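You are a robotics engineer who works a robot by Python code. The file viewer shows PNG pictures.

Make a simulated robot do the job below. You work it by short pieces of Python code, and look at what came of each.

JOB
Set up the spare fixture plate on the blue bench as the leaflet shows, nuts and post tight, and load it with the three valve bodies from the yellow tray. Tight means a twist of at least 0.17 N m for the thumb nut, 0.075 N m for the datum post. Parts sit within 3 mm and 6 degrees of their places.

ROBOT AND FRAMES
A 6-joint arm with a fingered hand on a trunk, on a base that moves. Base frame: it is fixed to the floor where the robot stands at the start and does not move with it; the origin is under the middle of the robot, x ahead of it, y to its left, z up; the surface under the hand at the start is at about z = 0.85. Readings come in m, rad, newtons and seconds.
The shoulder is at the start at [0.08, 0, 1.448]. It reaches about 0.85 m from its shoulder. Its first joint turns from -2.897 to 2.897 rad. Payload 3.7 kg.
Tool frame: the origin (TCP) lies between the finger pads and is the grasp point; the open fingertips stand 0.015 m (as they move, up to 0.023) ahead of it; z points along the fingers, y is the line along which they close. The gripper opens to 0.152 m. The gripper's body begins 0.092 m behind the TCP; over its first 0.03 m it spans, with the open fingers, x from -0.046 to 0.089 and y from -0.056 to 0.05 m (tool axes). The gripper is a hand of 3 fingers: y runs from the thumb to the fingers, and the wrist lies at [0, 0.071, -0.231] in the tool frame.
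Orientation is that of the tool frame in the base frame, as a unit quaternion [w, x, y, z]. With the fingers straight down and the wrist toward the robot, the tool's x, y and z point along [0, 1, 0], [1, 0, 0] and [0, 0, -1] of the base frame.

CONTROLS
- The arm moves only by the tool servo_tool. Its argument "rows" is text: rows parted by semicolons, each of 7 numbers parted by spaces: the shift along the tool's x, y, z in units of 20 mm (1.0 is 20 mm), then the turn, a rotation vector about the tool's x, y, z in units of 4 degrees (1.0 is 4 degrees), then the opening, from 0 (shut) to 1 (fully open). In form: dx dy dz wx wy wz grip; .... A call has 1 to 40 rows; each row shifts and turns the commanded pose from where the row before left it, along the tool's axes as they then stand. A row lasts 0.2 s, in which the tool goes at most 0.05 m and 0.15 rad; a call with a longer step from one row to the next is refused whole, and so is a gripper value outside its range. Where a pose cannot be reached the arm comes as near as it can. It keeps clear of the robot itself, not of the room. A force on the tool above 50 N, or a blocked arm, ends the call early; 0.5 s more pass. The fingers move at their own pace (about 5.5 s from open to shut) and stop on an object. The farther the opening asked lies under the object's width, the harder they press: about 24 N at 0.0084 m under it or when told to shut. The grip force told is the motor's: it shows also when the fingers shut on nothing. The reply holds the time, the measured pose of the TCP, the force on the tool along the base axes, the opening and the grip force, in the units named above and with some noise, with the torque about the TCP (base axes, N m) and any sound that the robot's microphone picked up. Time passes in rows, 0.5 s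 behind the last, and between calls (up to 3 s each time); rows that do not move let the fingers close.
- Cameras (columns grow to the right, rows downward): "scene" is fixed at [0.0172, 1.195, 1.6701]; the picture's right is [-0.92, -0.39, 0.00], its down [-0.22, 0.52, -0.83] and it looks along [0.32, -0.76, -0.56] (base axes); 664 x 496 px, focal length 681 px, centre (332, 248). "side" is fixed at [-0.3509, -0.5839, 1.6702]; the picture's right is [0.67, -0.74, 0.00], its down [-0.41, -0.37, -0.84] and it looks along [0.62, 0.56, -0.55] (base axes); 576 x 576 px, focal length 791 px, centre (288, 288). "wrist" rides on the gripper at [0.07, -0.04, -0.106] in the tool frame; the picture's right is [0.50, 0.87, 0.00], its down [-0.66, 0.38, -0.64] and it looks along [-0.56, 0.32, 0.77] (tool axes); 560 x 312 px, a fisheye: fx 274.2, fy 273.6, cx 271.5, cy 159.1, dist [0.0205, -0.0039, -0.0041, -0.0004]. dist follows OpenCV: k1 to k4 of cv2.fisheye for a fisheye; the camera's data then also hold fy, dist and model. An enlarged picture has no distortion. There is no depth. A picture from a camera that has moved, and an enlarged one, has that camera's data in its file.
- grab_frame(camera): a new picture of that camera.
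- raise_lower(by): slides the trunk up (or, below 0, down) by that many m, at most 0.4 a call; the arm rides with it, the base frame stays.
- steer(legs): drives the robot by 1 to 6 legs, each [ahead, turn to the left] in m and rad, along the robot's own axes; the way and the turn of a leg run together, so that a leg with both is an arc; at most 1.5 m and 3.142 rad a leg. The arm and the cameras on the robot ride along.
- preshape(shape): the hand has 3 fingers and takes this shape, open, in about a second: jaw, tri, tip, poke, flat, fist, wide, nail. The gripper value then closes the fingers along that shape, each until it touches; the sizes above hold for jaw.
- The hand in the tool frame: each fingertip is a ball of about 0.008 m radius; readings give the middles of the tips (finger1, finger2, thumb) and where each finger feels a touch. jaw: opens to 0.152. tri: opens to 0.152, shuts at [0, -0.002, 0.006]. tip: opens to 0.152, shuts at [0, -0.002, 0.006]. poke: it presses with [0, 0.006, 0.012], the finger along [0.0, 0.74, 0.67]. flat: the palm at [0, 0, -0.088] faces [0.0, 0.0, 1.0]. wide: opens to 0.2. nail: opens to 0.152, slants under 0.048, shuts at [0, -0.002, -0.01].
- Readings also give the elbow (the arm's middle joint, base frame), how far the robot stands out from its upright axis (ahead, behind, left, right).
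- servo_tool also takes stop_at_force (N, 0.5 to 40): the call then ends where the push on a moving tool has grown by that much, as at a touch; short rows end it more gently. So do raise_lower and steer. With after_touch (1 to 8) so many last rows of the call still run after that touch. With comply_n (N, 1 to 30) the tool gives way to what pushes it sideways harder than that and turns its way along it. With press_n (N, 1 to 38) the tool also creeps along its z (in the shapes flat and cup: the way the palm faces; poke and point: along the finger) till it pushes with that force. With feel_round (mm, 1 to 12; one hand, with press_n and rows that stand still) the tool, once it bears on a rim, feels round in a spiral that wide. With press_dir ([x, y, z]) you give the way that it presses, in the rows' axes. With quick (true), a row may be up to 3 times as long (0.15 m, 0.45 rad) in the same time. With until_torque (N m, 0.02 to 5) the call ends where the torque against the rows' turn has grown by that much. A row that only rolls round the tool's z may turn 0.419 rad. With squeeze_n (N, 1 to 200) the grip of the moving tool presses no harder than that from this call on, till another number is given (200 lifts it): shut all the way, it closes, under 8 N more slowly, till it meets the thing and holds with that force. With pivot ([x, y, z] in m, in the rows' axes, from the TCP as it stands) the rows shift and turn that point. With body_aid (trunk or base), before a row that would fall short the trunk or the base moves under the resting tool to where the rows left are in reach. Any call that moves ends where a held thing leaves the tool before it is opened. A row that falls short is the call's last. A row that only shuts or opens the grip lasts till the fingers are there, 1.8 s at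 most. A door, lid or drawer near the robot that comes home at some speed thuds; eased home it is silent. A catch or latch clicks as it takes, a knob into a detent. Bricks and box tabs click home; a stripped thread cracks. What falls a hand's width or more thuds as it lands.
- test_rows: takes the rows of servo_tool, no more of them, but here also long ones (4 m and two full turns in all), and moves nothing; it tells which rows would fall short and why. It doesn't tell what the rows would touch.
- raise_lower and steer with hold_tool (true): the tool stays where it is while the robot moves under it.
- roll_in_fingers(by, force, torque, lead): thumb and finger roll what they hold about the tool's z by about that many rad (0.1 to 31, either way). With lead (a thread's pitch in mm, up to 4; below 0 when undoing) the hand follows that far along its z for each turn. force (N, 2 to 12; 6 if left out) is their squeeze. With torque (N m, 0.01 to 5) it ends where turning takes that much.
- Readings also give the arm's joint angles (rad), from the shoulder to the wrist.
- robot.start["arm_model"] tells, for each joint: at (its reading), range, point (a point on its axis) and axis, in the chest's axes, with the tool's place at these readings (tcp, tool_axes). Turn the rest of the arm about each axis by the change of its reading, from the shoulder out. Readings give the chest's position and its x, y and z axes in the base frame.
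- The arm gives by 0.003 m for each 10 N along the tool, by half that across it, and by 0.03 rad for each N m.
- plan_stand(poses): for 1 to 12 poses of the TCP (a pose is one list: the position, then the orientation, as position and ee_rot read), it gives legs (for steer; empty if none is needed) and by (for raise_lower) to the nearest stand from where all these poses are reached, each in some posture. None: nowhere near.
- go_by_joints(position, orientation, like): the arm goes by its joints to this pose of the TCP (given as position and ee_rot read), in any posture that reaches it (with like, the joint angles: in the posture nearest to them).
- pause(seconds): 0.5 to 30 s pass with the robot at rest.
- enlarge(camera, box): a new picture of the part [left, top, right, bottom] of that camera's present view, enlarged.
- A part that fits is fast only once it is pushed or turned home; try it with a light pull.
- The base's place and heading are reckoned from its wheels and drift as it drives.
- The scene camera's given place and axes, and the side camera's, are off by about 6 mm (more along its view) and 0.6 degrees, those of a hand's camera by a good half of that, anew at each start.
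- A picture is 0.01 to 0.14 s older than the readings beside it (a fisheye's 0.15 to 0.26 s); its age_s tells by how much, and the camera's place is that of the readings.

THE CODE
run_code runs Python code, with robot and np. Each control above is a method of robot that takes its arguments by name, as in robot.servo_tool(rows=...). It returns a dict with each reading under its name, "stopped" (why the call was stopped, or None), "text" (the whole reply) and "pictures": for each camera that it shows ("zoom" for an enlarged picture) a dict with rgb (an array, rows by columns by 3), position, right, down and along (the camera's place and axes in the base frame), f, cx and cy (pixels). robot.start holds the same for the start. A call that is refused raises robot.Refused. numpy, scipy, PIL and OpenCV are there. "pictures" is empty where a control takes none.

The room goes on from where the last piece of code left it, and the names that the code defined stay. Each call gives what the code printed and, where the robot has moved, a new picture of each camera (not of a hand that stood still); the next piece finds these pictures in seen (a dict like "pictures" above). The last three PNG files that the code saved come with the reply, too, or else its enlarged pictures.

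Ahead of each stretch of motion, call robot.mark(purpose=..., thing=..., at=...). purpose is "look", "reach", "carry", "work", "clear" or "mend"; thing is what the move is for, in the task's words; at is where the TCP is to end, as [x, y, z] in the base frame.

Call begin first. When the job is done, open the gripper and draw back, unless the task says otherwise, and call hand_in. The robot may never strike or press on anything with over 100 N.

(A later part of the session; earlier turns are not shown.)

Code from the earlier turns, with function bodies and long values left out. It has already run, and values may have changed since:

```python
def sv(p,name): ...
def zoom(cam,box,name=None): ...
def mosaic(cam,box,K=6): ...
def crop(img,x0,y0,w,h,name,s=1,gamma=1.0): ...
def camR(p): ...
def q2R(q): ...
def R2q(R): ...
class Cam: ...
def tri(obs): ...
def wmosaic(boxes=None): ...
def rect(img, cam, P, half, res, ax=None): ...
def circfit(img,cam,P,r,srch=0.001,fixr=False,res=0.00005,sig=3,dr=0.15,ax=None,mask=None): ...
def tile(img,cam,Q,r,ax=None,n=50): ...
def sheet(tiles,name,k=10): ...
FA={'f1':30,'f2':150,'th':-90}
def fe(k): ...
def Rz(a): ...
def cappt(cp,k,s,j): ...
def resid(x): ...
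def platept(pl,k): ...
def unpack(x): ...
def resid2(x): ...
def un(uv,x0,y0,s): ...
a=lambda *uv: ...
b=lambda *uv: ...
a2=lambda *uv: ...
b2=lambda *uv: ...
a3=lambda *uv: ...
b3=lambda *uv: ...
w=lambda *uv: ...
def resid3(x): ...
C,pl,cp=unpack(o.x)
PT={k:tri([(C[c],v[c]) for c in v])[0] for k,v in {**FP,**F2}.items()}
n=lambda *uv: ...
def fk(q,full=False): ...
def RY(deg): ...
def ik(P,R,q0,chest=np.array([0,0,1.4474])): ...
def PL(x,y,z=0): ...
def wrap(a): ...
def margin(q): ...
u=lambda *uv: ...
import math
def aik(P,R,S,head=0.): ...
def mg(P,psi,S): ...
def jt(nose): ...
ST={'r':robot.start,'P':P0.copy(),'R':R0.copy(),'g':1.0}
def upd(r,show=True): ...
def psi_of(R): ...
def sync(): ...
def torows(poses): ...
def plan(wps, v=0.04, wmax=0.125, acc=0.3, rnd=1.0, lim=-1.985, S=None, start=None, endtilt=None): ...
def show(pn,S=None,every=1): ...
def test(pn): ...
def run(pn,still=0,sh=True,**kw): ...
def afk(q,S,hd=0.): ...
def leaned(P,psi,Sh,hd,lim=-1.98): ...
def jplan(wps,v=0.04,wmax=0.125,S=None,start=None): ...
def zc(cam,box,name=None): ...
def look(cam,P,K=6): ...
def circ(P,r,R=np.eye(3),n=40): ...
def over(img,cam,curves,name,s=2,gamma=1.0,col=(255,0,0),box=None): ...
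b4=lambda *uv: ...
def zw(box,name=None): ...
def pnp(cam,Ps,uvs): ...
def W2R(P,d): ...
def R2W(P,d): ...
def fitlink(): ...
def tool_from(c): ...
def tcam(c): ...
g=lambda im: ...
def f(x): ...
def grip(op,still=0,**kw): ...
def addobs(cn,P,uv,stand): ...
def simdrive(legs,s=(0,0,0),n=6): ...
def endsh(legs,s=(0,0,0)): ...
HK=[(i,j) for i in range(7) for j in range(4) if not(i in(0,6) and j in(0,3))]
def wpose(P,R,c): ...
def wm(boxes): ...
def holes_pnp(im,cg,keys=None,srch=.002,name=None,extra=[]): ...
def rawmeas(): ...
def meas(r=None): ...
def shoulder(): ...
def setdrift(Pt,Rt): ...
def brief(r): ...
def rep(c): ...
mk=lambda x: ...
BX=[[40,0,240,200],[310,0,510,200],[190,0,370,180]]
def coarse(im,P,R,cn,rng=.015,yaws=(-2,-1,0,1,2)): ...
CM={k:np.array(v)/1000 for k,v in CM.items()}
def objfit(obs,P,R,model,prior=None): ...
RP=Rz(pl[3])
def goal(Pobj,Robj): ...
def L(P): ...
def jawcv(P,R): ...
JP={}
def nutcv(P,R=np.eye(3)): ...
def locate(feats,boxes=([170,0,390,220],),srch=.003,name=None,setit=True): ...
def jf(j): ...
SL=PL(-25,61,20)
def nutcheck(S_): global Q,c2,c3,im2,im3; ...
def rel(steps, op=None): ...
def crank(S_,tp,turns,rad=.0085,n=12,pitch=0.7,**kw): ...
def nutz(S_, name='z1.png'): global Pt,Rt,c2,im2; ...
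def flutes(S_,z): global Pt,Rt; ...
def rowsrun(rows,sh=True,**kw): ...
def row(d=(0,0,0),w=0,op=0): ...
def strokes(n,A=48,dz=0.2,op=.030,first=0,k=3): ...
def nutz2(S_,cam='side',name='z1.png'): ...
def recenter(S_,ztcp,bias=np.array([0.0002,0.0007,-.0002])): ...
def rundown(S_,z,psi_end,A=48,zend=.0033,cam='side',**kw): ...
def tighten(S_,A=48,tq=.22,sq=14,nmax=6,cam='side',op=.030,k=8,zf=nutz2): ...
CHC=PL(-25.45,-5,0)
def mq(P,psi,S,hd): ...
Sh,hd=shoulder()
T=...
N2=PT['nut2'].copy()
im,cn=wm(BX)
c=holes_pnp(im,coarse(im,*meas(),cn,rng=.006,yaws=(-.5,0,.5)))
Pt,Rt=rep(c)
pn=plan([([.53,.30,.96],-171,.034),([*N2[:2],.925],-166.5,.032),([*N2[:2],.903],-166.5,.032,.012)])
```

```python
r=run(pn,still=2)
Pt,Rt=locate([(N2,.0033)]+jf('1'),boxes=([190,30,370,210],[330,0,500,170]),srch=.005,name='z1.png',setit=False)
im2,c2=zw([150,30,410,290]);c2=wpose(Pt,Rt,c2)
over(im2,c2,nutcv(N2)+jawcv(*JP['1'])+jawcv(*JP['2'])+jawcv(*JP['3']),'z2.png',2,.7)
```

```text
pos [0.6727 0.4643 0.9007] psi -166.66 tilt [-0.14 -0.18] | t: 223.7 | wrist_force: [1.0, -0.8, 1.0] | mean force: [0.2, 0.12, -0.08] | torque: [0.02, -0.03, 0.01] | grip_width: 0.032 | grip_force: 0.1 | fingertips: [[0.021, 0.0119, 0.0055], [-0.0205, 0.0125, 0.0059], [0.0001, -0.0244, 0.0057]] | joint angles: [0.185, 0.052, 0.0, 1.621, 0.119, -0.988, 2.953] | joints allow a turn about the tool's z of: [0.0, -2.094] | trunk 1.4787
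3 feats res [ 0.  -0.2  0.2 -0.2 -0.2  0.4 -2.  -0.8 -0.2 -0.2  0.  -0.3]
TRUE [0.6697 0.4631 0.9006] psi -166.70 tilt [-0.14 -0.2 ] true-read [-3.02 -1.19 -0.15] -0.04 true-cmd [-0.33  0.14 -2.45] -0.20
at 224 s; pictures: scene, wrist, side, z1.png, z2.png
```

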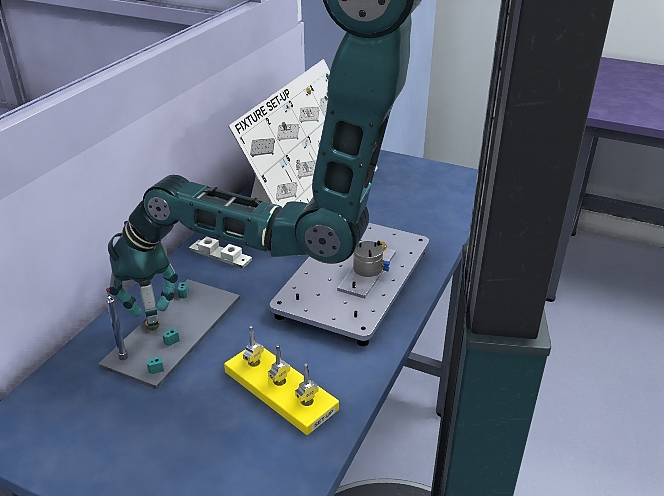

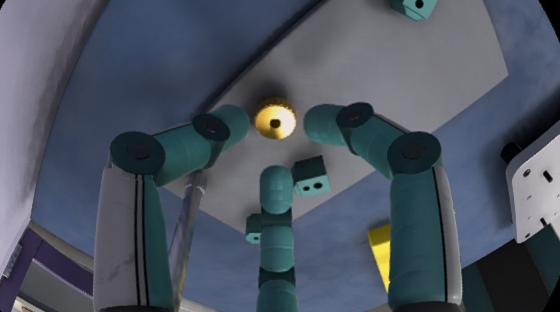

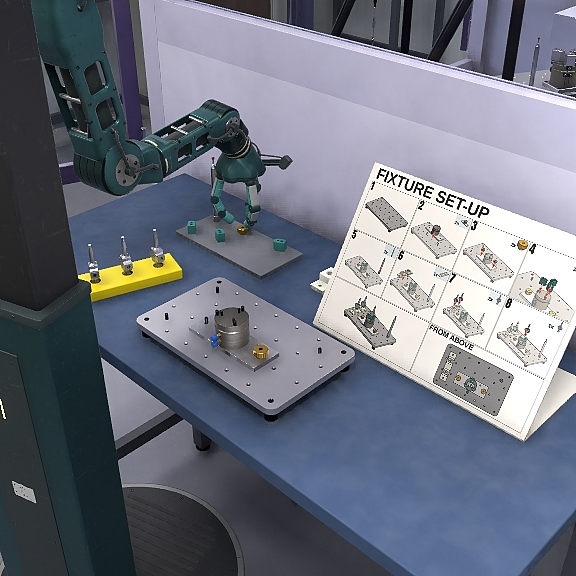

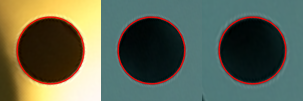

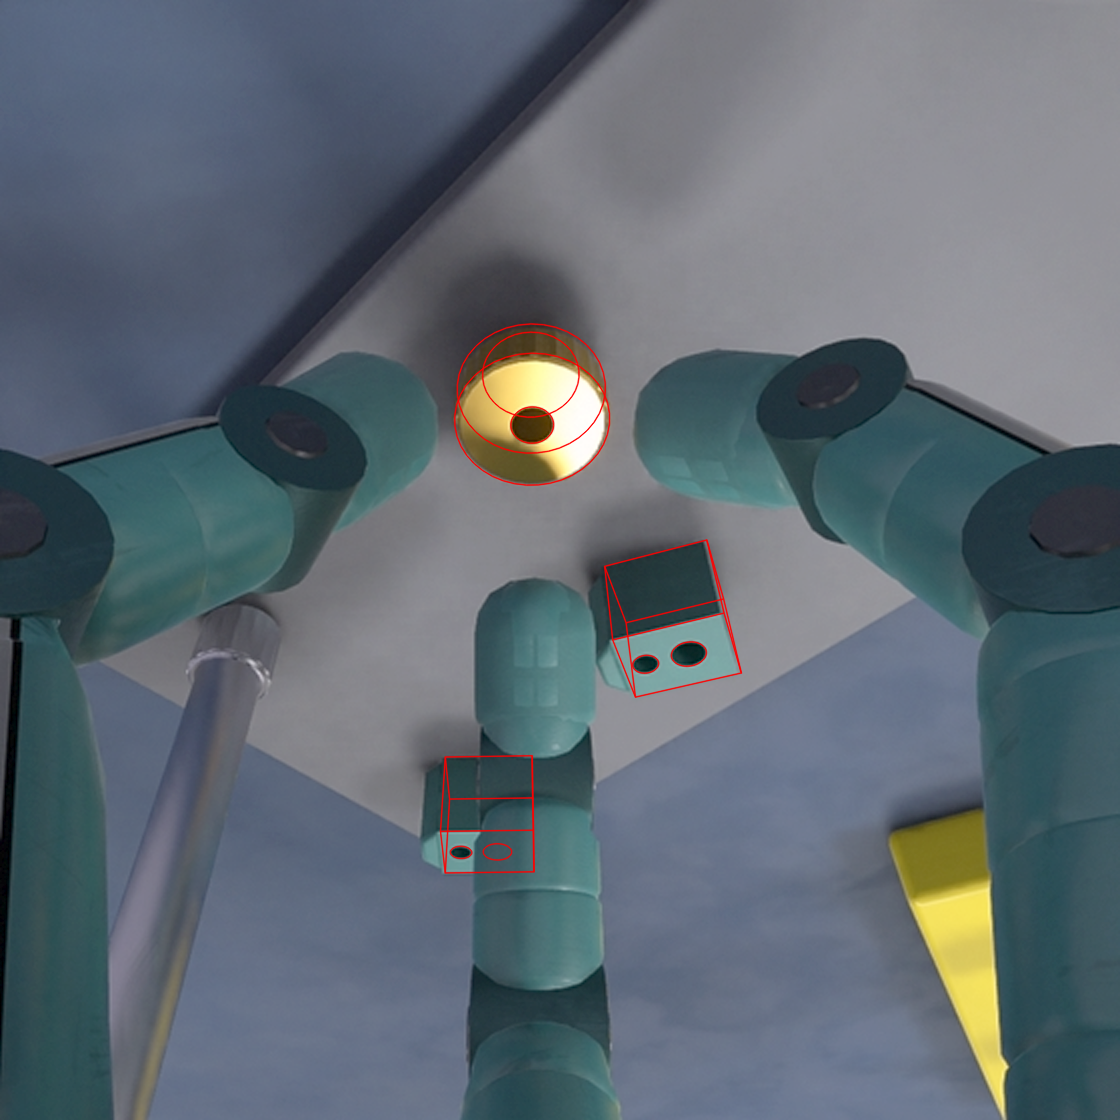

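```python
ST['dr']=(ST['dr'][0],ST['dr'][1]+[-.003,-.0012,0])
def handpts(op):
    rt=op/2*1000+8;f=lambda *v:np.interp(rt,[8,17.5,47,84],v)
    ch=[(rt,6,8.7),(f(28,37,60,81.4),f(-6,-8,-14.5,-17),9.5),(f(49,54,66,69.5),f(-38,-42,-49,-50.4),11),(38,-92,10)];out=[];nm=[]
    for k in FA:
        e,t=fe(k)
        for a_,b_ in zip(ch[:-1],ch[1:]):
            for s in np.linspace(0,1,8): v=np.array(a_)*(1-s)+np.array(b_)*s;out.append([*(e*v[0]+[0,0,v[1]]),v[2]]);nm.append(k)
    out+=[[0,0,-128,52],[77,-45,-114,17],[55,-32,-122,8]];nm+=['body','cam','cam']
    for s in np.linspace(0,1,5): out.append([0,20+51*s,-165-66*s,36+12*s]);nm.append('wrist')
    return np.array(out)/1000,nm
def sd_cyl(P,c,r_,z0,z1):
    a_=np.linalg.norm(P[:,:2]-np.array(c[:2]),axis=1)-r_;b_=np.maximum(z0-P[:,2],P[:,2]-z1)
    return np.hypot(np.maximum(a_,0),np.maximum(b_,0))+np.minimum(np.maximum(a_,b_),0)
def sd_box(P,c,R,h):
    q=np.abs((P-c)@R)-h;return np.linalg.norm(np.maximum(q,0),axis=1)+np.minimum(q.max(1),0)
u1=np.array([.6747-.5277,.1402-.146,1.1158-.85]);l1=np.linalg.norm(u1);u1/=l1;u2=RP@[0,1,0];u3=np.cross(u1,u2)
OB={'chuck':lambda P:sd_cyl(P,CHC,.028,.88,.944),'post':lambda P:sd_cyl(P,PT['ball'],.0065,.86,1.009),
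'leaflet':lambda P:sd_box(P,np.array([.5277,.146,.85])+u1*l1/2-u2*.22,np.array([u1,u2,u3]).T,np.array([l1/2,.22,.003])),
'wall':lambda P:(np.array([.775,.4,0])-P)@(RP@[1,0,0]),'plate':lambda P:sd_box(P,PL(0,0,-6),RP,np.array([.1,.17,.006])),
'npins':lambda P:np.minimum(sd_cyl(P,PL(58,128),.003,.88,.894),sd_cyl(P,PL(-58,128),.003,.88,.894))}
for j in '123':
    OB['j'+j]=lambda P,j=j:sd_box(P,JP[j][0]+JP[j][1]@[.004,0,-.01],JP[j][1],np.array([.012,.008,.01]))
    OB['v'+j]=lambda P,j=j:np.minimum(sd_cyl(P,PT['v%stop'%j],.005,.86,PT['v%stop'%j][2]),sd_cyl(P,PT['v%stop'%j],.019,.86,PT['v%stop'%j][2]-.04))
def clear(pn,skip=(),minop=.02,held=None):
    best={}
    for i,(p,R,g) in enumerate(pn['poses']):
        H,nm=handpts(max(g*.152,minop))
        if held is not None: H=np.vstack([H,held]);nm=nm+['held']*len(held)
        W=p+H[:,:3]@R.T
        for k,f in OB.items():
            if k in skip: continue
            d=f(W)-H[:,3];m=d.argmin()
            if k not in best or d[m]<best[k][0]: best[k]=(d[m],i,nm[m])
    print('clearance',{k:(round(float(v[0])*1000),v[1],v[2]) for k,v in best.items() if v[0]<.04})
    Sh,hd=shoulder();qq=[aik(p,R,Sh,hd) for p,R,g in pn['poses']];mm=min(-1 if s is None else margin(s[0]) for s in qq);print('joint margin %.3f'%mm,'rows',len(qq),'max tilt %.1f'%np.degrees(max(pn['tl'])))
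    return min(v[0] for v in best.values()) if mm>0 else -1
e=(np.r_[N2[:2],.8768]-Pt)*1000
r=run(rel([(e[0],e[1],e[2]+3,3),(0,0,-3,1)],op=.031))
r=grip(0.0,still=1,squeeze_n=10)
Pt,Rt=locate(jf('2'),boxes=([250,120,390,260],),setit=False)
im2,c2=zw([210,70,340,200]);c2=wpose(Pt,Rt,c2)
Q,r_,_=circfit(im2,c2,N2,.0033,srch=.002,dr=.04);NH=Rt.T@(Q-Pt);print((Q-N2)*1000,r_,'in tool',NH)
ST['P']=Pt
ps=-189;P=SL+[0,0,.015+.003]-RY(ps)@NH
pn=plan([(ST['P']+[0,0,.025],None,None,.012),([.62,.43,.94],-168,None),(P+[.02,.04,.03],-189,None),(P+[0,0,.012],ps,None,.025),(P,ps,None,.008)])
if clear(pn,skip=('j2',))>0 and ST['r']['grip_width']>.017:
    robot.mark(purpose='carry',thing='thumb nut',at=L(P-[0,0,.011]))
    r=run(pn,still=2)
    im,cn=wm(BX);c=holes_pnp(im,wpose(*meas(),cn));Pt,Rt=rep(c);nutcheck(SL)
```

```text
pos [0.67   0.4621 0.8769] psi -166.66 tilt [-0.23 -0.11] | t: 224.8 | wrist_force: [-0.2, 0.6, -0.5] | torque: [0.0, 0.0, 0.0] | grip_width: 0.0313 | grip_force: 0.1 | fingertips: [[0.021, 0.0119, 0.0055], [-0.0205, 0.0125, 0.0059], [-0.0003, -0.0227, 0.0057]] | joint angles: [0.187, 0.058, 0.0, 1.522, 0.127, -0.895, 2.937] | joints allow a turn about the tool's z of: [0.0, -5.934] | trunk 1.4787
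pos [0.6699 0.4622 0.8769] psi -166.66 tilt [-0.23 -0.11] | t: 226.2 | wrist_force: [-0.2, 0.1, -0.5] | mean force: [0.23, 0.03, -0.02] | torque: [0.01, 0.01, 0.03] | grip_width: 0.0196 | grip_force: 6.5 | fingertips: [[0.0155, 0.0094, 0.0062], [-0.0146, 0.0093, 0.0051], [0.0002, -0.0171, 0.0065]] | touch: [[0.0129, 0.0064, 0.0065], [-0.0101, 0.0051, 0.0058], [0.0012, -0.0112, 0.0062]] | joint angles: [0.187, 0.058, 0.0, 1.522, 0.127, -0.895, 2.937] | joints allow a turn about the tool's z of: [0.0, -5.934] | trunk 1.4786
2 feats res [-0.2  0.2  0.2 -0.3  0.3  0.3 -0.3 -0.1 -0.  -0. ]
TRUE [0.6705 0.4626 0.8767] psi -166.67 tilt [-0.23 -0.11] true-read [ 0.52  0.41 -0.23] -0.01 true-cmd [ 0.08 -0.22 -2.58] -0.17
[-1.0603 -0.8035  0.    ] 0.00337731375128203 in tool [0.0001 0.0015 0.0017]
clearance {'chuck': (1, 16, 'f1'), 'post': (24, 0, 'body'), 'wall': (26, 0, 'cam'), 'plate': (25, 16, 'f1'), 'npins': (39, 9, 'f1')}
joint margin 0.059 rows 17 max tilt 0.0
pos [0.3709 0.2501 0.9234] psi 171.18 tilt [-0.26 -0.22] | t: 230.5 | wrist_force: [0.7, -0.3, -0.9] | mean force: [-0.19, 0.08, -0.6] | torque: [0.04, -0.01, -0.01] | grip_width: 0.0194 | grip_force: 10.4 | fingertips: [[0.0155, 0.0094, 0.0062], [-0.0146, 0.0093, 0.0051], [0.0001, -0.0165, 0.0061]] | touch: [[0.0123, 0.0067, 0.0063], [-0.0098, 0.006, 0.0059], [0.0009, -0.0111, 0.0059]] | joint angles: [1.73, -0.4, 0.0, 2.117, 0.667, -1.522, 1.857] | joints allow a turn about the tool's z of: [0.873, -0.698] | trunk 1.4787
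holes 6 of 6 rms 0.08
TRUE [0.3708 0.2496 0.9224] psi 171.27 tilt [-0.41 -0.23] true-read [-0.11 -0.48 -0.95] 0.08 true-cmd [ 0.43 -0.35  0.77] 0.27
nut-stud [ 0.6374 -0.1336 18.7808] [-1.3445  1.4623 18.7808] [-0.2051  1.95   17.2823] [array([-0.4,  6.6]), array([2.1, 2.1])] 0.003416244612411684 0.003440749005356942
at 230 s; pictures: scene, wrist, side, z1.png, z2.png
```

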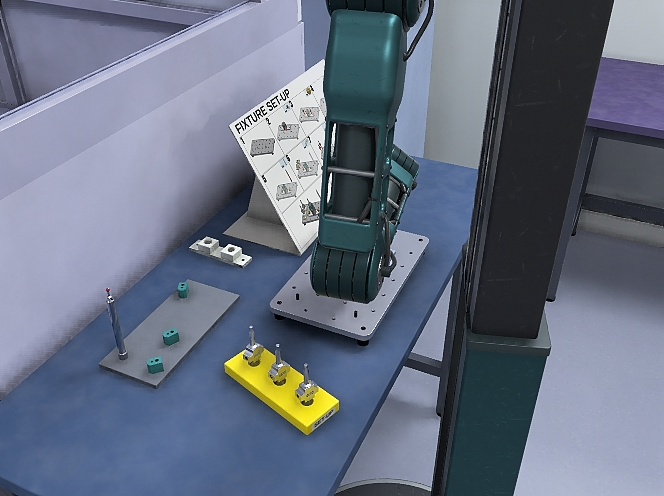

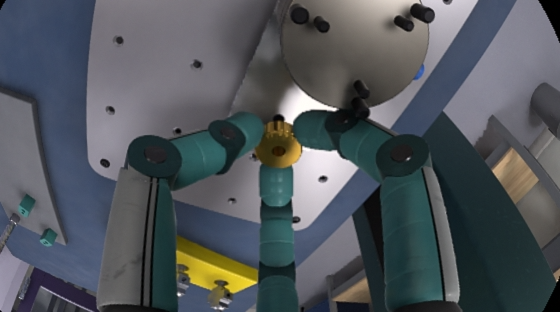

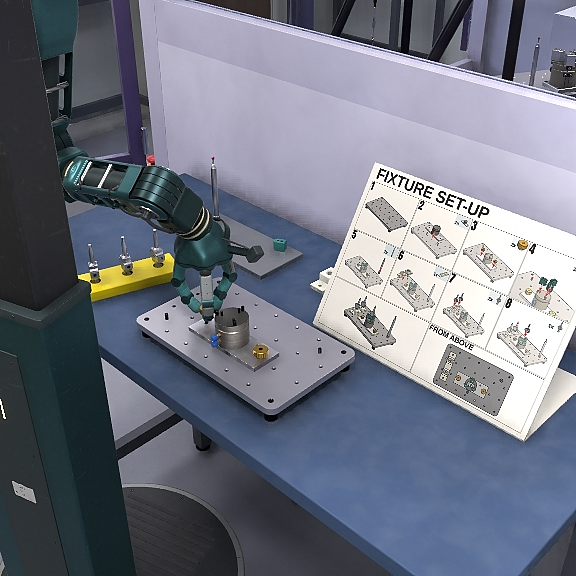

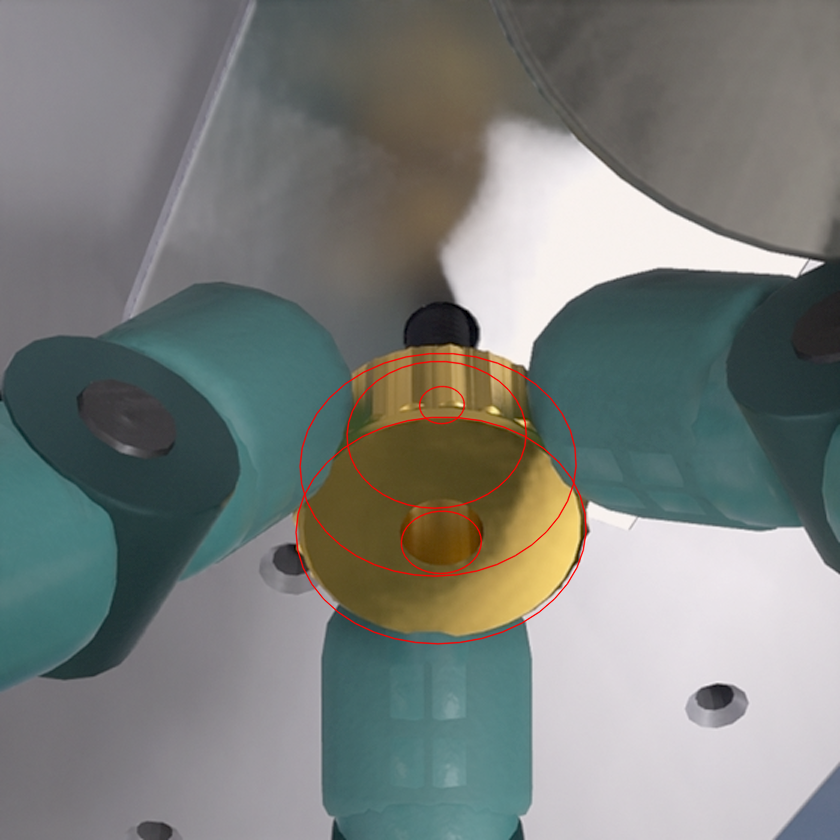

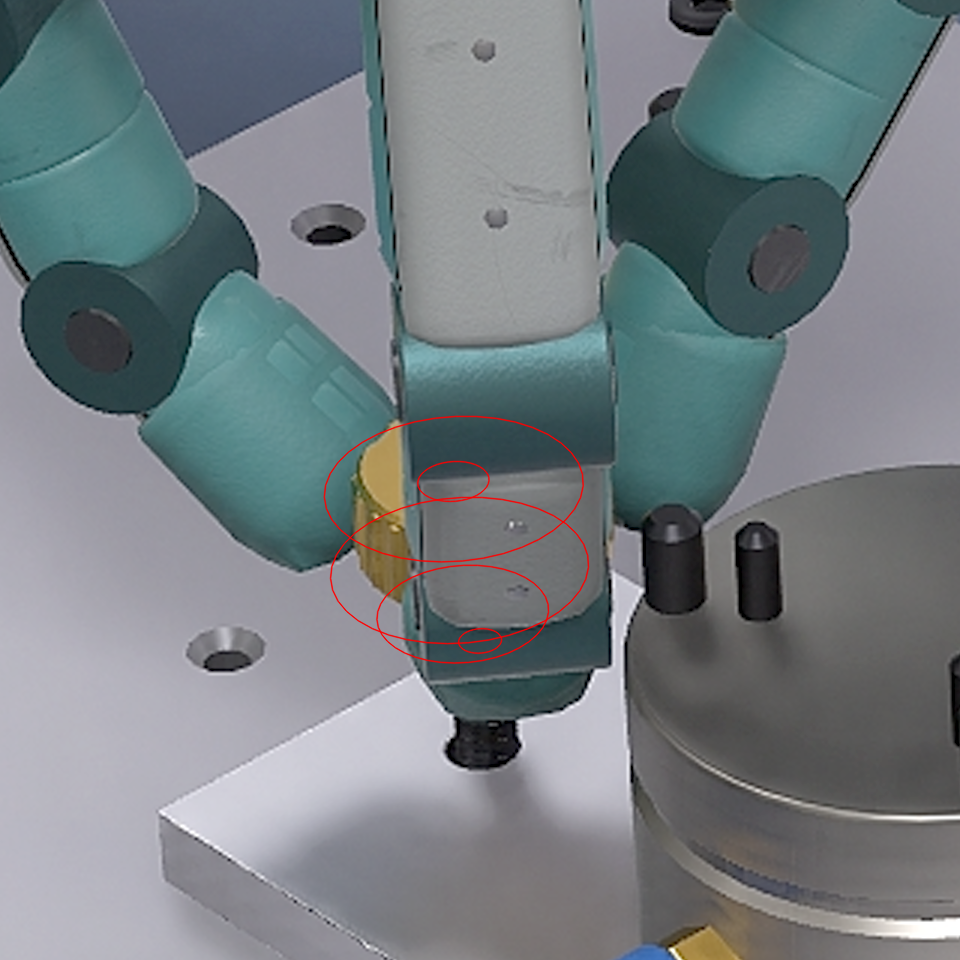

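```python
r=run(rel([(-.6,.13,-2.5,1),(0,0,-7.5,4),(0,0,-5,6)]),still=2,stop_at_force=3)
z=nutz(SL)
```

```text
pos [0.3692 0.2505 0.91  ] psi 171.18 tilt [-0.26 -0.22] | t: 233.5 | wrist_force: [0.3, 0.5, 0.9] | mean force: [-0.08, 0.2, 2.97] | torque: [-0.03, -0.02, -0.01] | grip_width: 0.0194 | grip_force: 9.5 | fingertips: [[0.0155, 0.0094, 0.0062], [-0.0146, 0.0093, 0.0051], [0.0001, -0.0165, 0.0061]] | touch: [[0.0106, 0.0067, 0.0059], [-0.0095, 0.0056, 0.0051], [0.0012, -0.0108, 0.0063]] | joint angles: [1.735, -0.403, 0.0, 2.068, 0.67, -1.485, 1.822] | joints allow a turn about the tool's z of: [0.873, -0.698] | stopped in row 13: the force on the tool changed by as much as was asked; the commanded pose now lies on the row's line, as far along as the tool got | trunk 1.4786
STOPPED stopped in row 13: the force on the tool changed by as much as was asked; the commanded pose now lies on the row's line, as far along as the tool got
holes 6 of 6 rms 0.08
TRUE [0.37   0.2504 0.9095] psi 171.26 tilt [-0.37 -0.28] true-read [ 0.74 -0.08 -0.55] 0.08 true-cmd [ 0.74 -0.08 -0.55] 0.08
nut top over stud 6.55 mm 32.5
at 234 s; pictures: scene, wrist, side, z1.png
```

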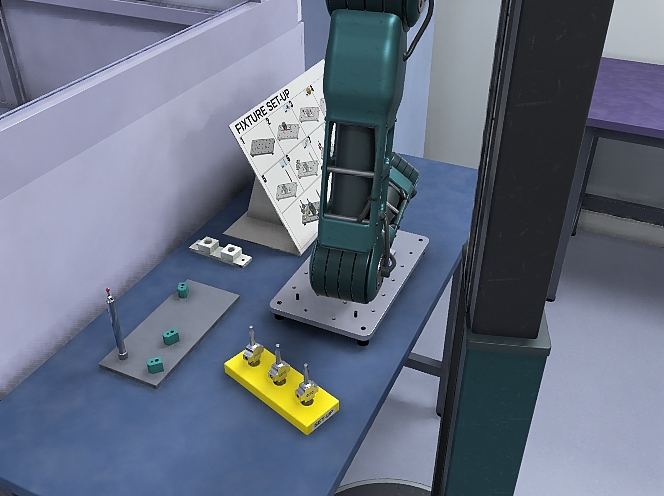

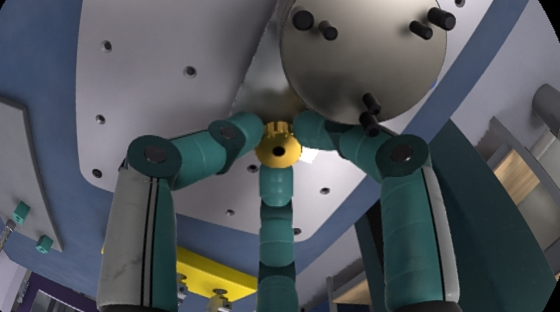

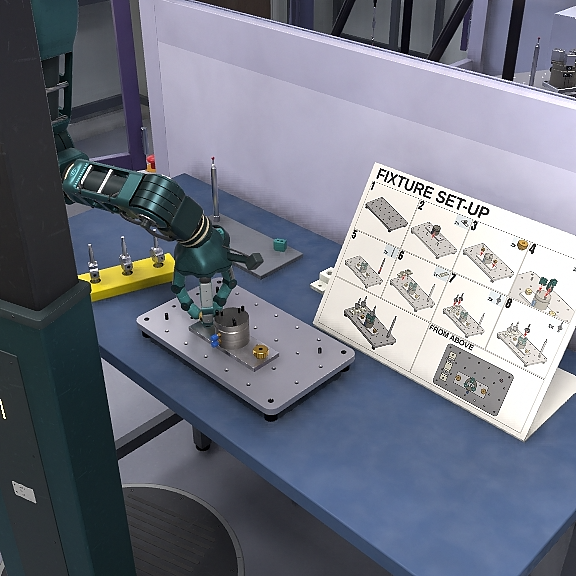

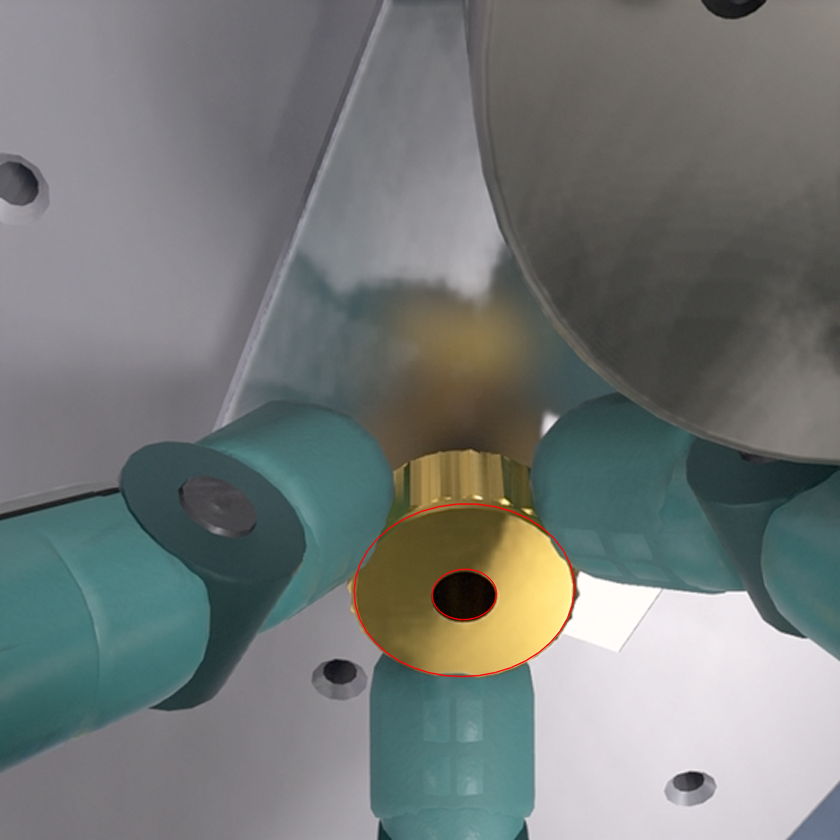

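```python
robot.mark(purpose='work',thing='thumb nut',at=L([*SL[:2],.9065]))
NH=Rt.T@(SL+[0,0,.0067]-Pt)
r=rowsrun([row(w=11.75)]*4+[row()]*2,pivot=[float(NH[0]),float(NH[1]),0.0],until_torque=.2)
z=nutz(SL,'z2.png');z=nutz2(SL)
for k in FA: print(k,'lateral gap to chuck',abs((CHC-Pt)@(Rt@fe(k)[1]))*1000-28,abs((CHC-SL)@(Rt@fe(k)[1]))*1000-28)
```

```text
pos [0.3691 0.2498 0.9111] psi 124.18 tilt [-0.22 -0.07] | t: 235.2 | wrist_force: [0.6, -0.8, 0.9] | mean force: [-0.29, -0.52, 0.09] | torque: [0.01, -0.02, 0.06] | grip_width: 0.0192 | grip_force: 9.7 | fingertips: [[0.0155, 0.0094, 0.0062], [-0.0151, 0.0086, 0.0054], [0.0001, -0.0165, 0.0061]] | touch: [[0.011, 0.005, 0.0064], [-0.0089, 0.0067, 0.0058], [0.0014, -0.0116, 0.0064]] | joint angles: [1.461, -0.518, 0.0, 2.131, 0.178, -0.937, 2.859] | joints allow a turn about the tool's z of: [0.0, -1.571] | trunk 1.4787
holes 5 of 5 rms 0.14
TRUE [0.3699 0.2495 0.9094] psi 124.23 tilt [-0.32  0.01] true-read [ 0.75 -0.31 -1.72] 0.04 true-cmd [ 0.75 -0.31 -1.72] 0.04
nut top over stud 6.60 mm 28.2
nut top over stud 6.82 mm 48.5
f1 lateral gap to chuck 36.812752374502764 37.515712017628104
f2 lateral gap to chuck -3.303477725648154 -2.151317326472711
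th lateral gap to chuck 12.116230100150922 11.667029344100825
at 235 s; pictures: scene, wrist, side, z2.png, z1.png
```

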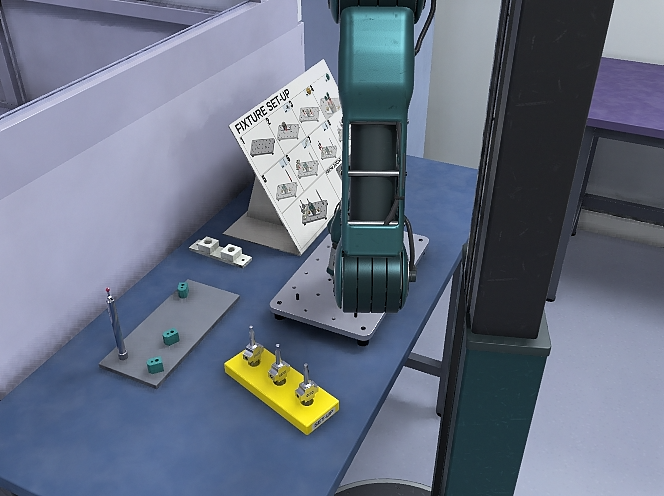

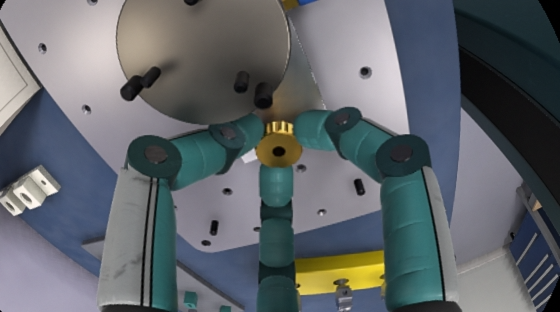

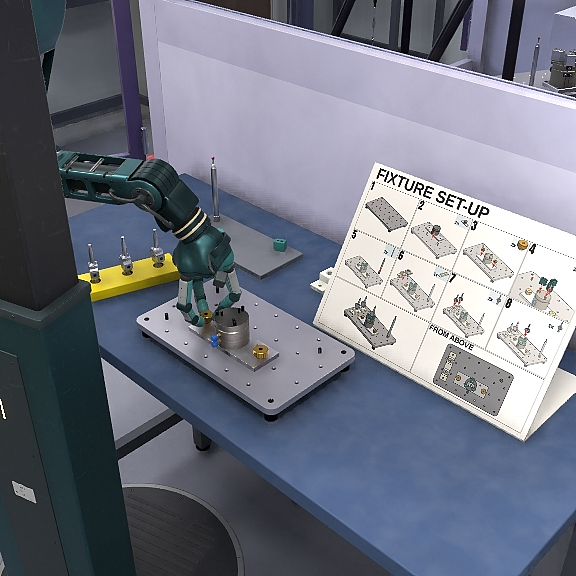

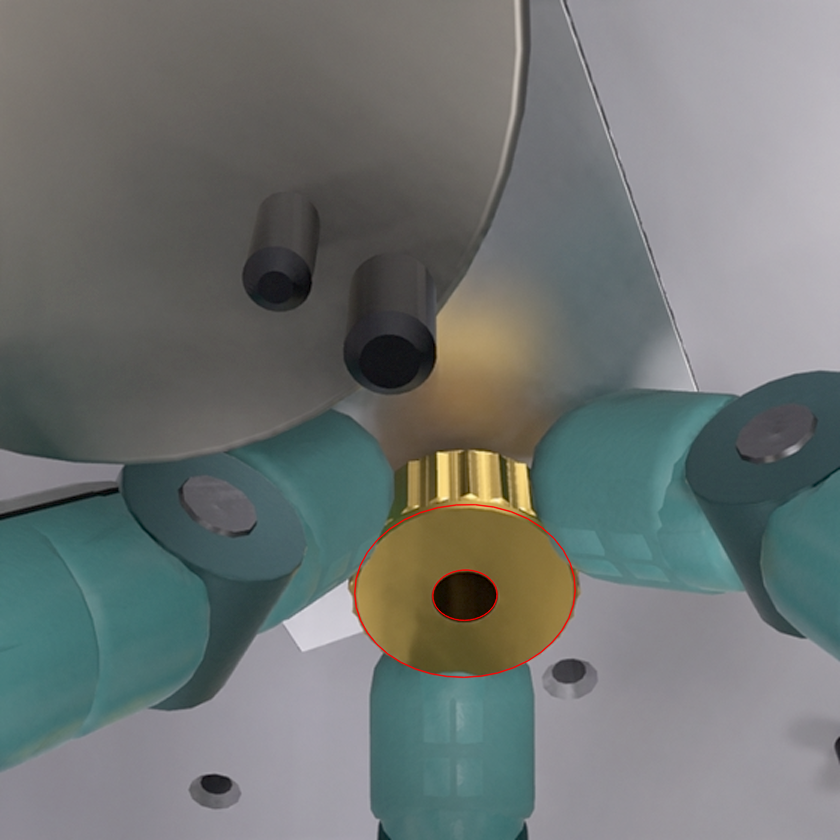

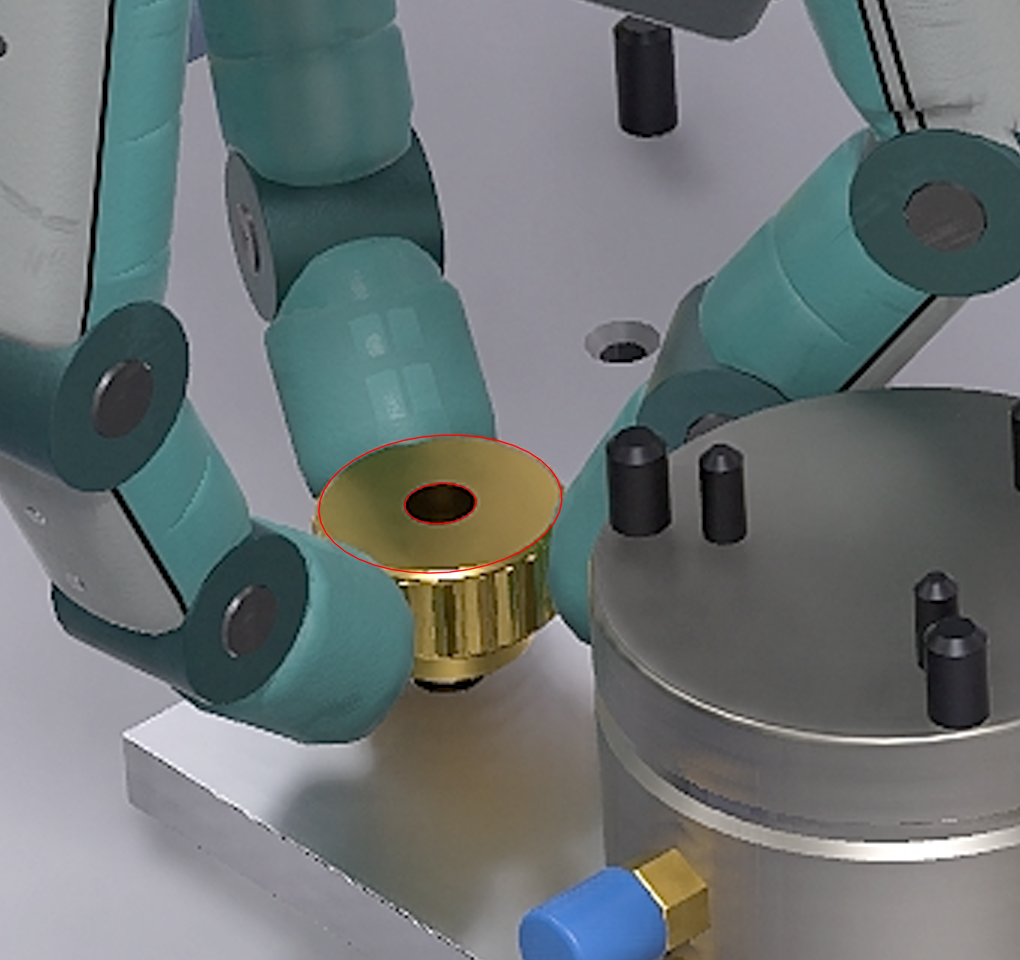

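```python
recenter.__defaults__=(np.array([.0005,-.0003,-.0006]),)
d=Rt.T@np.r_[(SL-Pt)[:2]*1000,0.5]
R_=strokes(3,48,dz=.13,first=-1);R_.insert(1,row(d,0,.03))
r=rowsrun(R_,squeeze_n=10);z1=nutz2(SL)
if z-z1>.00015: z=rundown(SL,z1,123.3,zend=.00295)
```

```text
pos [0.3684 0.2499 0.9087] psi 123.21 tilt [-0.3  -0.21] | t: 247.1 | wrist_force: [-2.1, 0.0, 0.3] | torque: [-0.01, -0.03, -0.01] | grip_width: 0.0202 | grip_force: 9.6 | fingertips: [[0.0143, 0.0074, 0.0065], [-0.0147, 0.0088, 0.0052], [0.0007, -0.0178, 0.0055]] | touch: [[0.0105, 0.0053, 0.0059], [-0.0113, 0.0049, 0.0061], [-0.0004, -0.0113, 0.0059]] | joint angles: [1.454, -0.525, 0.0, 2.131, 0.159, -0.925, 2.887] | joints allow a turn about the tool's z of: [0.0, -1.571] | trunk 1.4782
nut top over stud 6.42 mm 50.7
261.9 [0.3686 0.2499 0.9101] 123.1 [-0.03, -0.02, 0.01] [-1.2, -0.3, -0.2] None None
nut top over stud 5.90 mm 55.3
276.9 [0.3699 0.2506 0.9103] 123.5 [0.0, 0.04, 0.0] [0.1, 0.9, 1.4] None None
nut top over stud 5.36 mm 51.6
292.3 [0.3683 0.2498 0.9093] 123.4 [0.02, 0.02, -0.03] [-0.2, 1.0, -0.1] None None
nut top over stud 4.88 mm 54.5
307.7 [0.3694 0.2507 0.9092] 123.4 [0.02, -0.02, 0.01] [-0.3, 0.5, 0.2] None None
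nut top over stud 4.32 mm 55.2
323.4 [0.367  0.2508 0.9074] 123.2 [0.04, 0.0, 0.02] [-0.6, 1.5, 1.1] None None
nut top over stud 3.84 mm 58.3
338.9 [0.3681 0.2503 0.9083] 123.2 [0.0, 0.05, 0.01] [-0.8, 0.8, -0.6] None None
nut top over stud 3.30 mm 52.5
347.0 [0.369  0.2503 0.9064] 123.2 [-0.02, 0.0, 0.03] [1.9, 1.3, -0.4] None None
nut top over stud 3.08 mm 50.8
at 347 s; pictures: scene, wrist, side, z1.png
```

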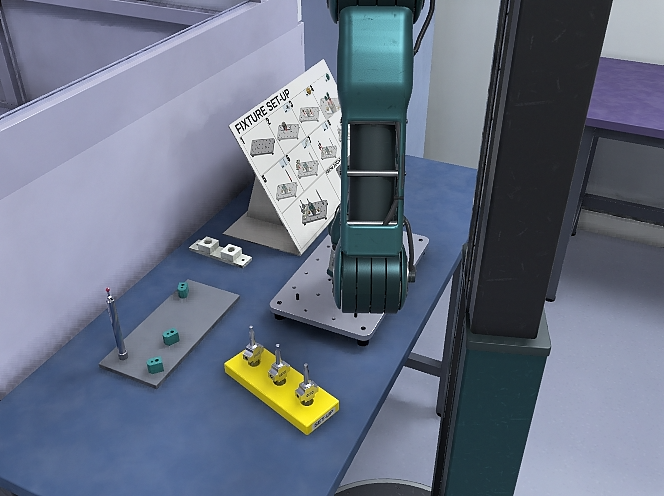

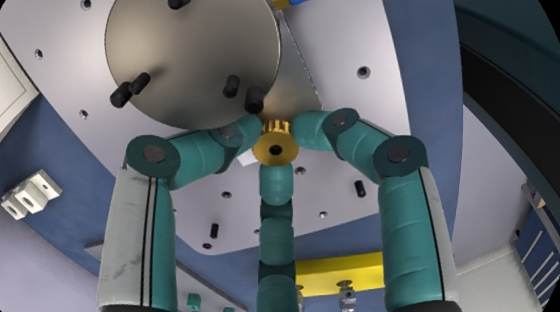

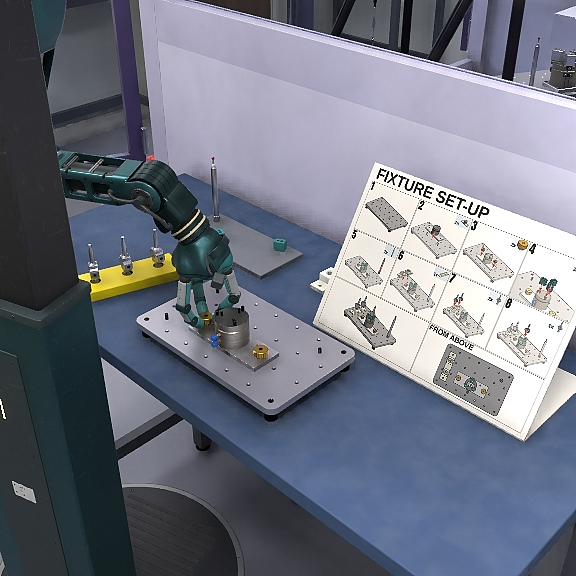

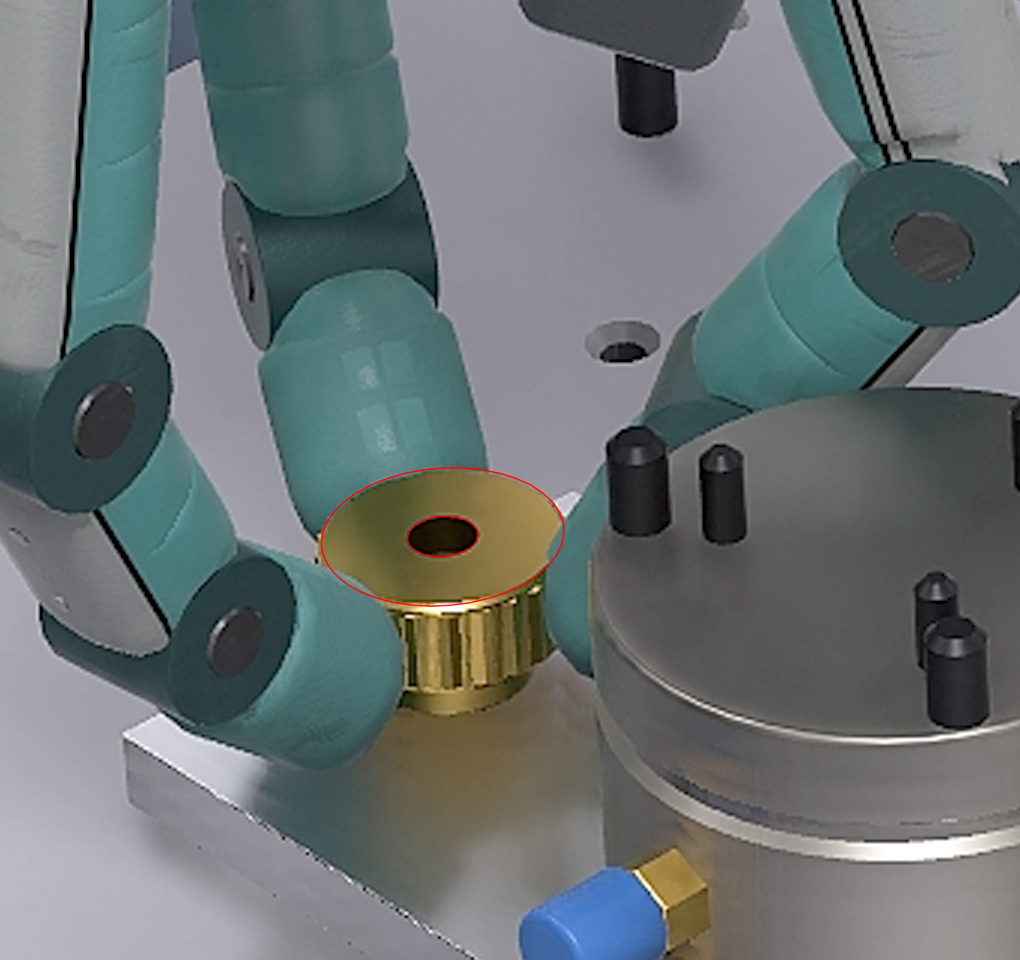

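```python
r=tighten(SL,tq=.25,sq=20,nmax=4,k=12)
```

```text
pos [0.3675 0.251  0.9071] psi 123.35 tilt [-0.26 -0.32] | t: 353.2 | wrist_force: [-0.1, -0.5, 0.6] | torque: [-0.03, 0.01, 0.01] | grip_width: 0.0205 | grip_force: 13.4 | fingertips: [[0.0138, 0.0086, 0.006], [-0.0151, 0.0093, 0.0051], [0.0, -0.0184, 0.0043]] | touch: [[0.0093, 0.0056, 0.0066], [-0.0106, 0.0051, 0.0051], [-0.0007, -0.0132, 0.0052]] | joint angles: [1.461, -0.527, 0.0, 2.124, 0.168, -0.911, 2.873] | joints allow a turn about the tool's z of: [0.0, -1.571] | trunk 1.4788
nut top over stud 2.94 mm 55.7
pos [0.3689 0.2519 0.9074] psi 123.46 tilt [-0.22 -0.07] | t: 359.4 | wrist_force: [3.1, 1.4, 0.6] | torque: [0.01, -0.01, 0.06] | grip_width: 0.018 | grip_force: 19.5 | fingertips: [[0.0149, 0.0083, 0.0059], [-0.0147, 0.0081, 0.0045], [0.0005, -0.0172, 0.0057]] | touch: [[0.0114, 0.0055, 0.0061], [-0.009, 0.0057, 0.0054], [0.0013, -0.0115, 0.0062]] | joint angles: [1.457, -0.524, 0.0, 2.122, 0.164, -0.916, 2.878] | joints allow a turn about the tool's z of: [0.0, -1.571] | trunk 1.4784
nut top over stud 2.82 mm 52.4
pos [0.3687 0.2515 0.9064] psi 123.93 tilt [-0.22 -0.07] | t: 367.2 | wrist_force: [1.1, 2.4, 0.3] | torque: [0.02, -0.01, 0.26] | grip_width: 0.0216 | grip_force: 20.1 | fingertips: [[0.0146, 0.0094, 0.0055], [-0.0128, 0.0069, 0.0052], [0.0007, -0.0178, 0.0051]] | touch: [[0.011, 0.0054, 0.0048], [-0.0083, 0.0038, 0.0052], [0.0009, -0.0128, 0.0044]] | joint angles: [1.452, -0.527, 0.0, 2.122, 0.169, -0.915, 2.871] | joints allow a turn about the tool's z of: [0.0, -1.571] | stopped in row 14: the torque grew by the amount asked; the commanded pose is now the measured one | trunk 1.4782
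nut top over stud 2.74 mm 53.7
at 367 s; pictures: scene, wrist, side, z1.png
```

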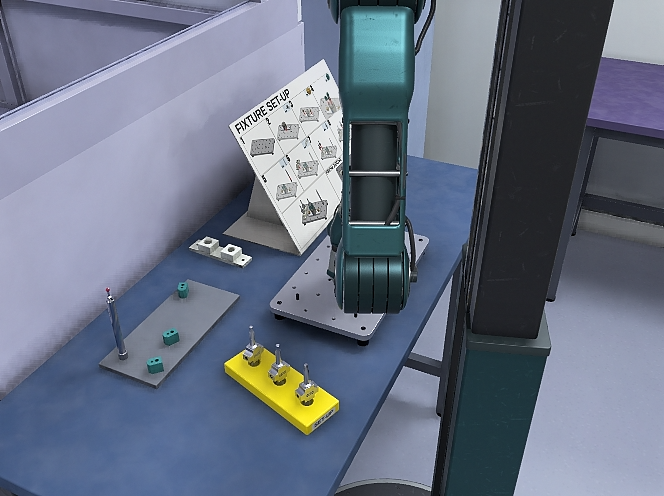

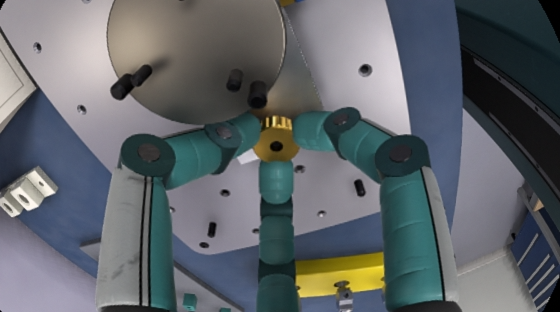

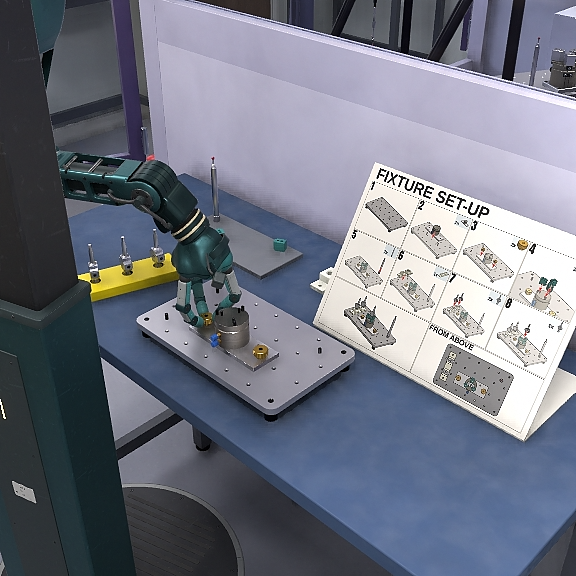

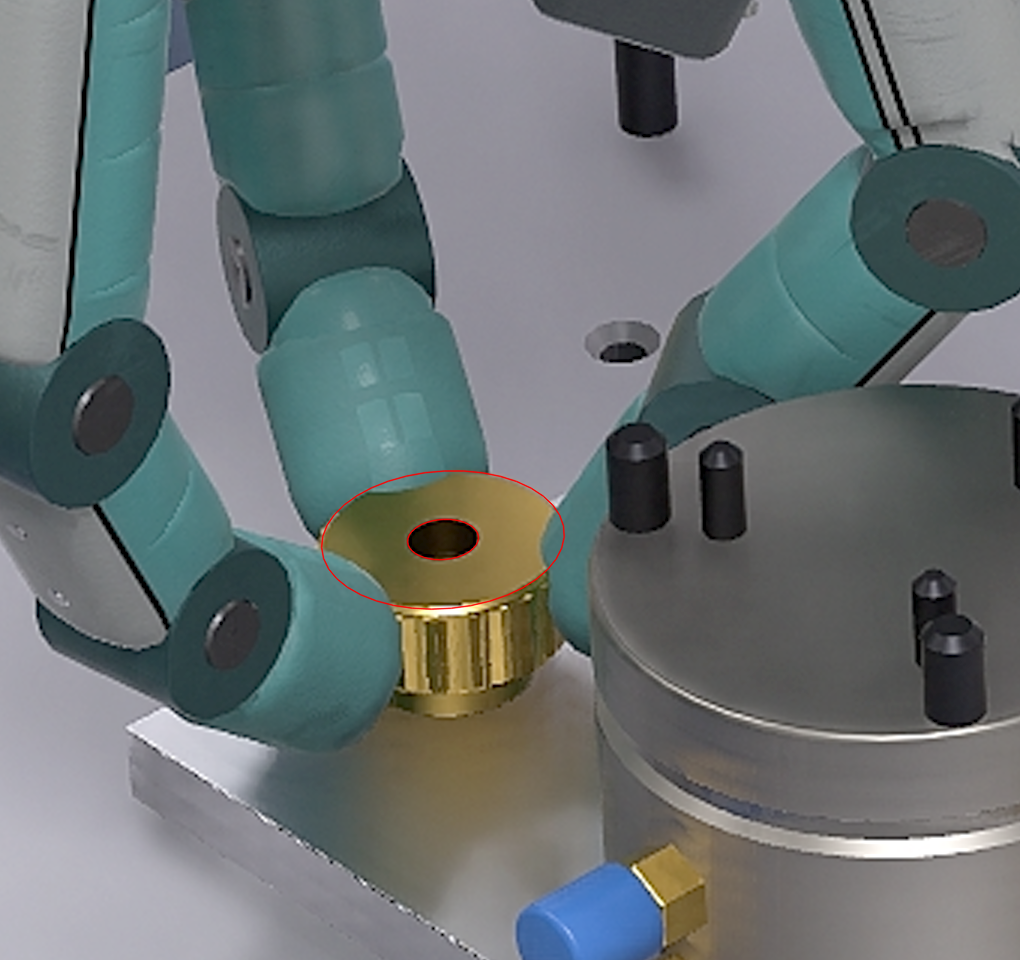

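```python
im,cn=wm(BX);c=holes_pnp(im,wpose(*meas(),cn));Pt,Rt=rep(c)
print('thumb gap',abs((CHC-Pt)@(Rt@fe('th')[1]))*1000-28)
cv=[PL(-25,-5,8)+RP@v for v in CM.values()]+[circ(platept(pl,k),.0038) for k in HK]
im3,c3=look('side',PL(-25,-5,25));over(im3,c3,cv,'z2.png',2,.7)
im2,c2=zw([100,0,310,210]);c2=wpose(Pt,Rt,c2);over(im2,c2,[circ(PL(-25,-5,8)+RP@CM[k],.0017 if k[-1].isupper() else .001) for k in CM if k[0]=='p']+[circ(PL(-25,-5,53),.028)],'z1.png',2,.6)
```

```text
holes 5 of 5 rms 0.15
TRUE [0.3698 0.2522 0.9063] psi 124.02 tilt [-0.38 -0.23] true-read [ 1.11  0.71 -0.15] 0.09 true-cmd [ 1.11  0.71 -0.15] 0.09
thumb gap 13.343918404920643
at 367 s; pictures: z2.png, z1.png
```

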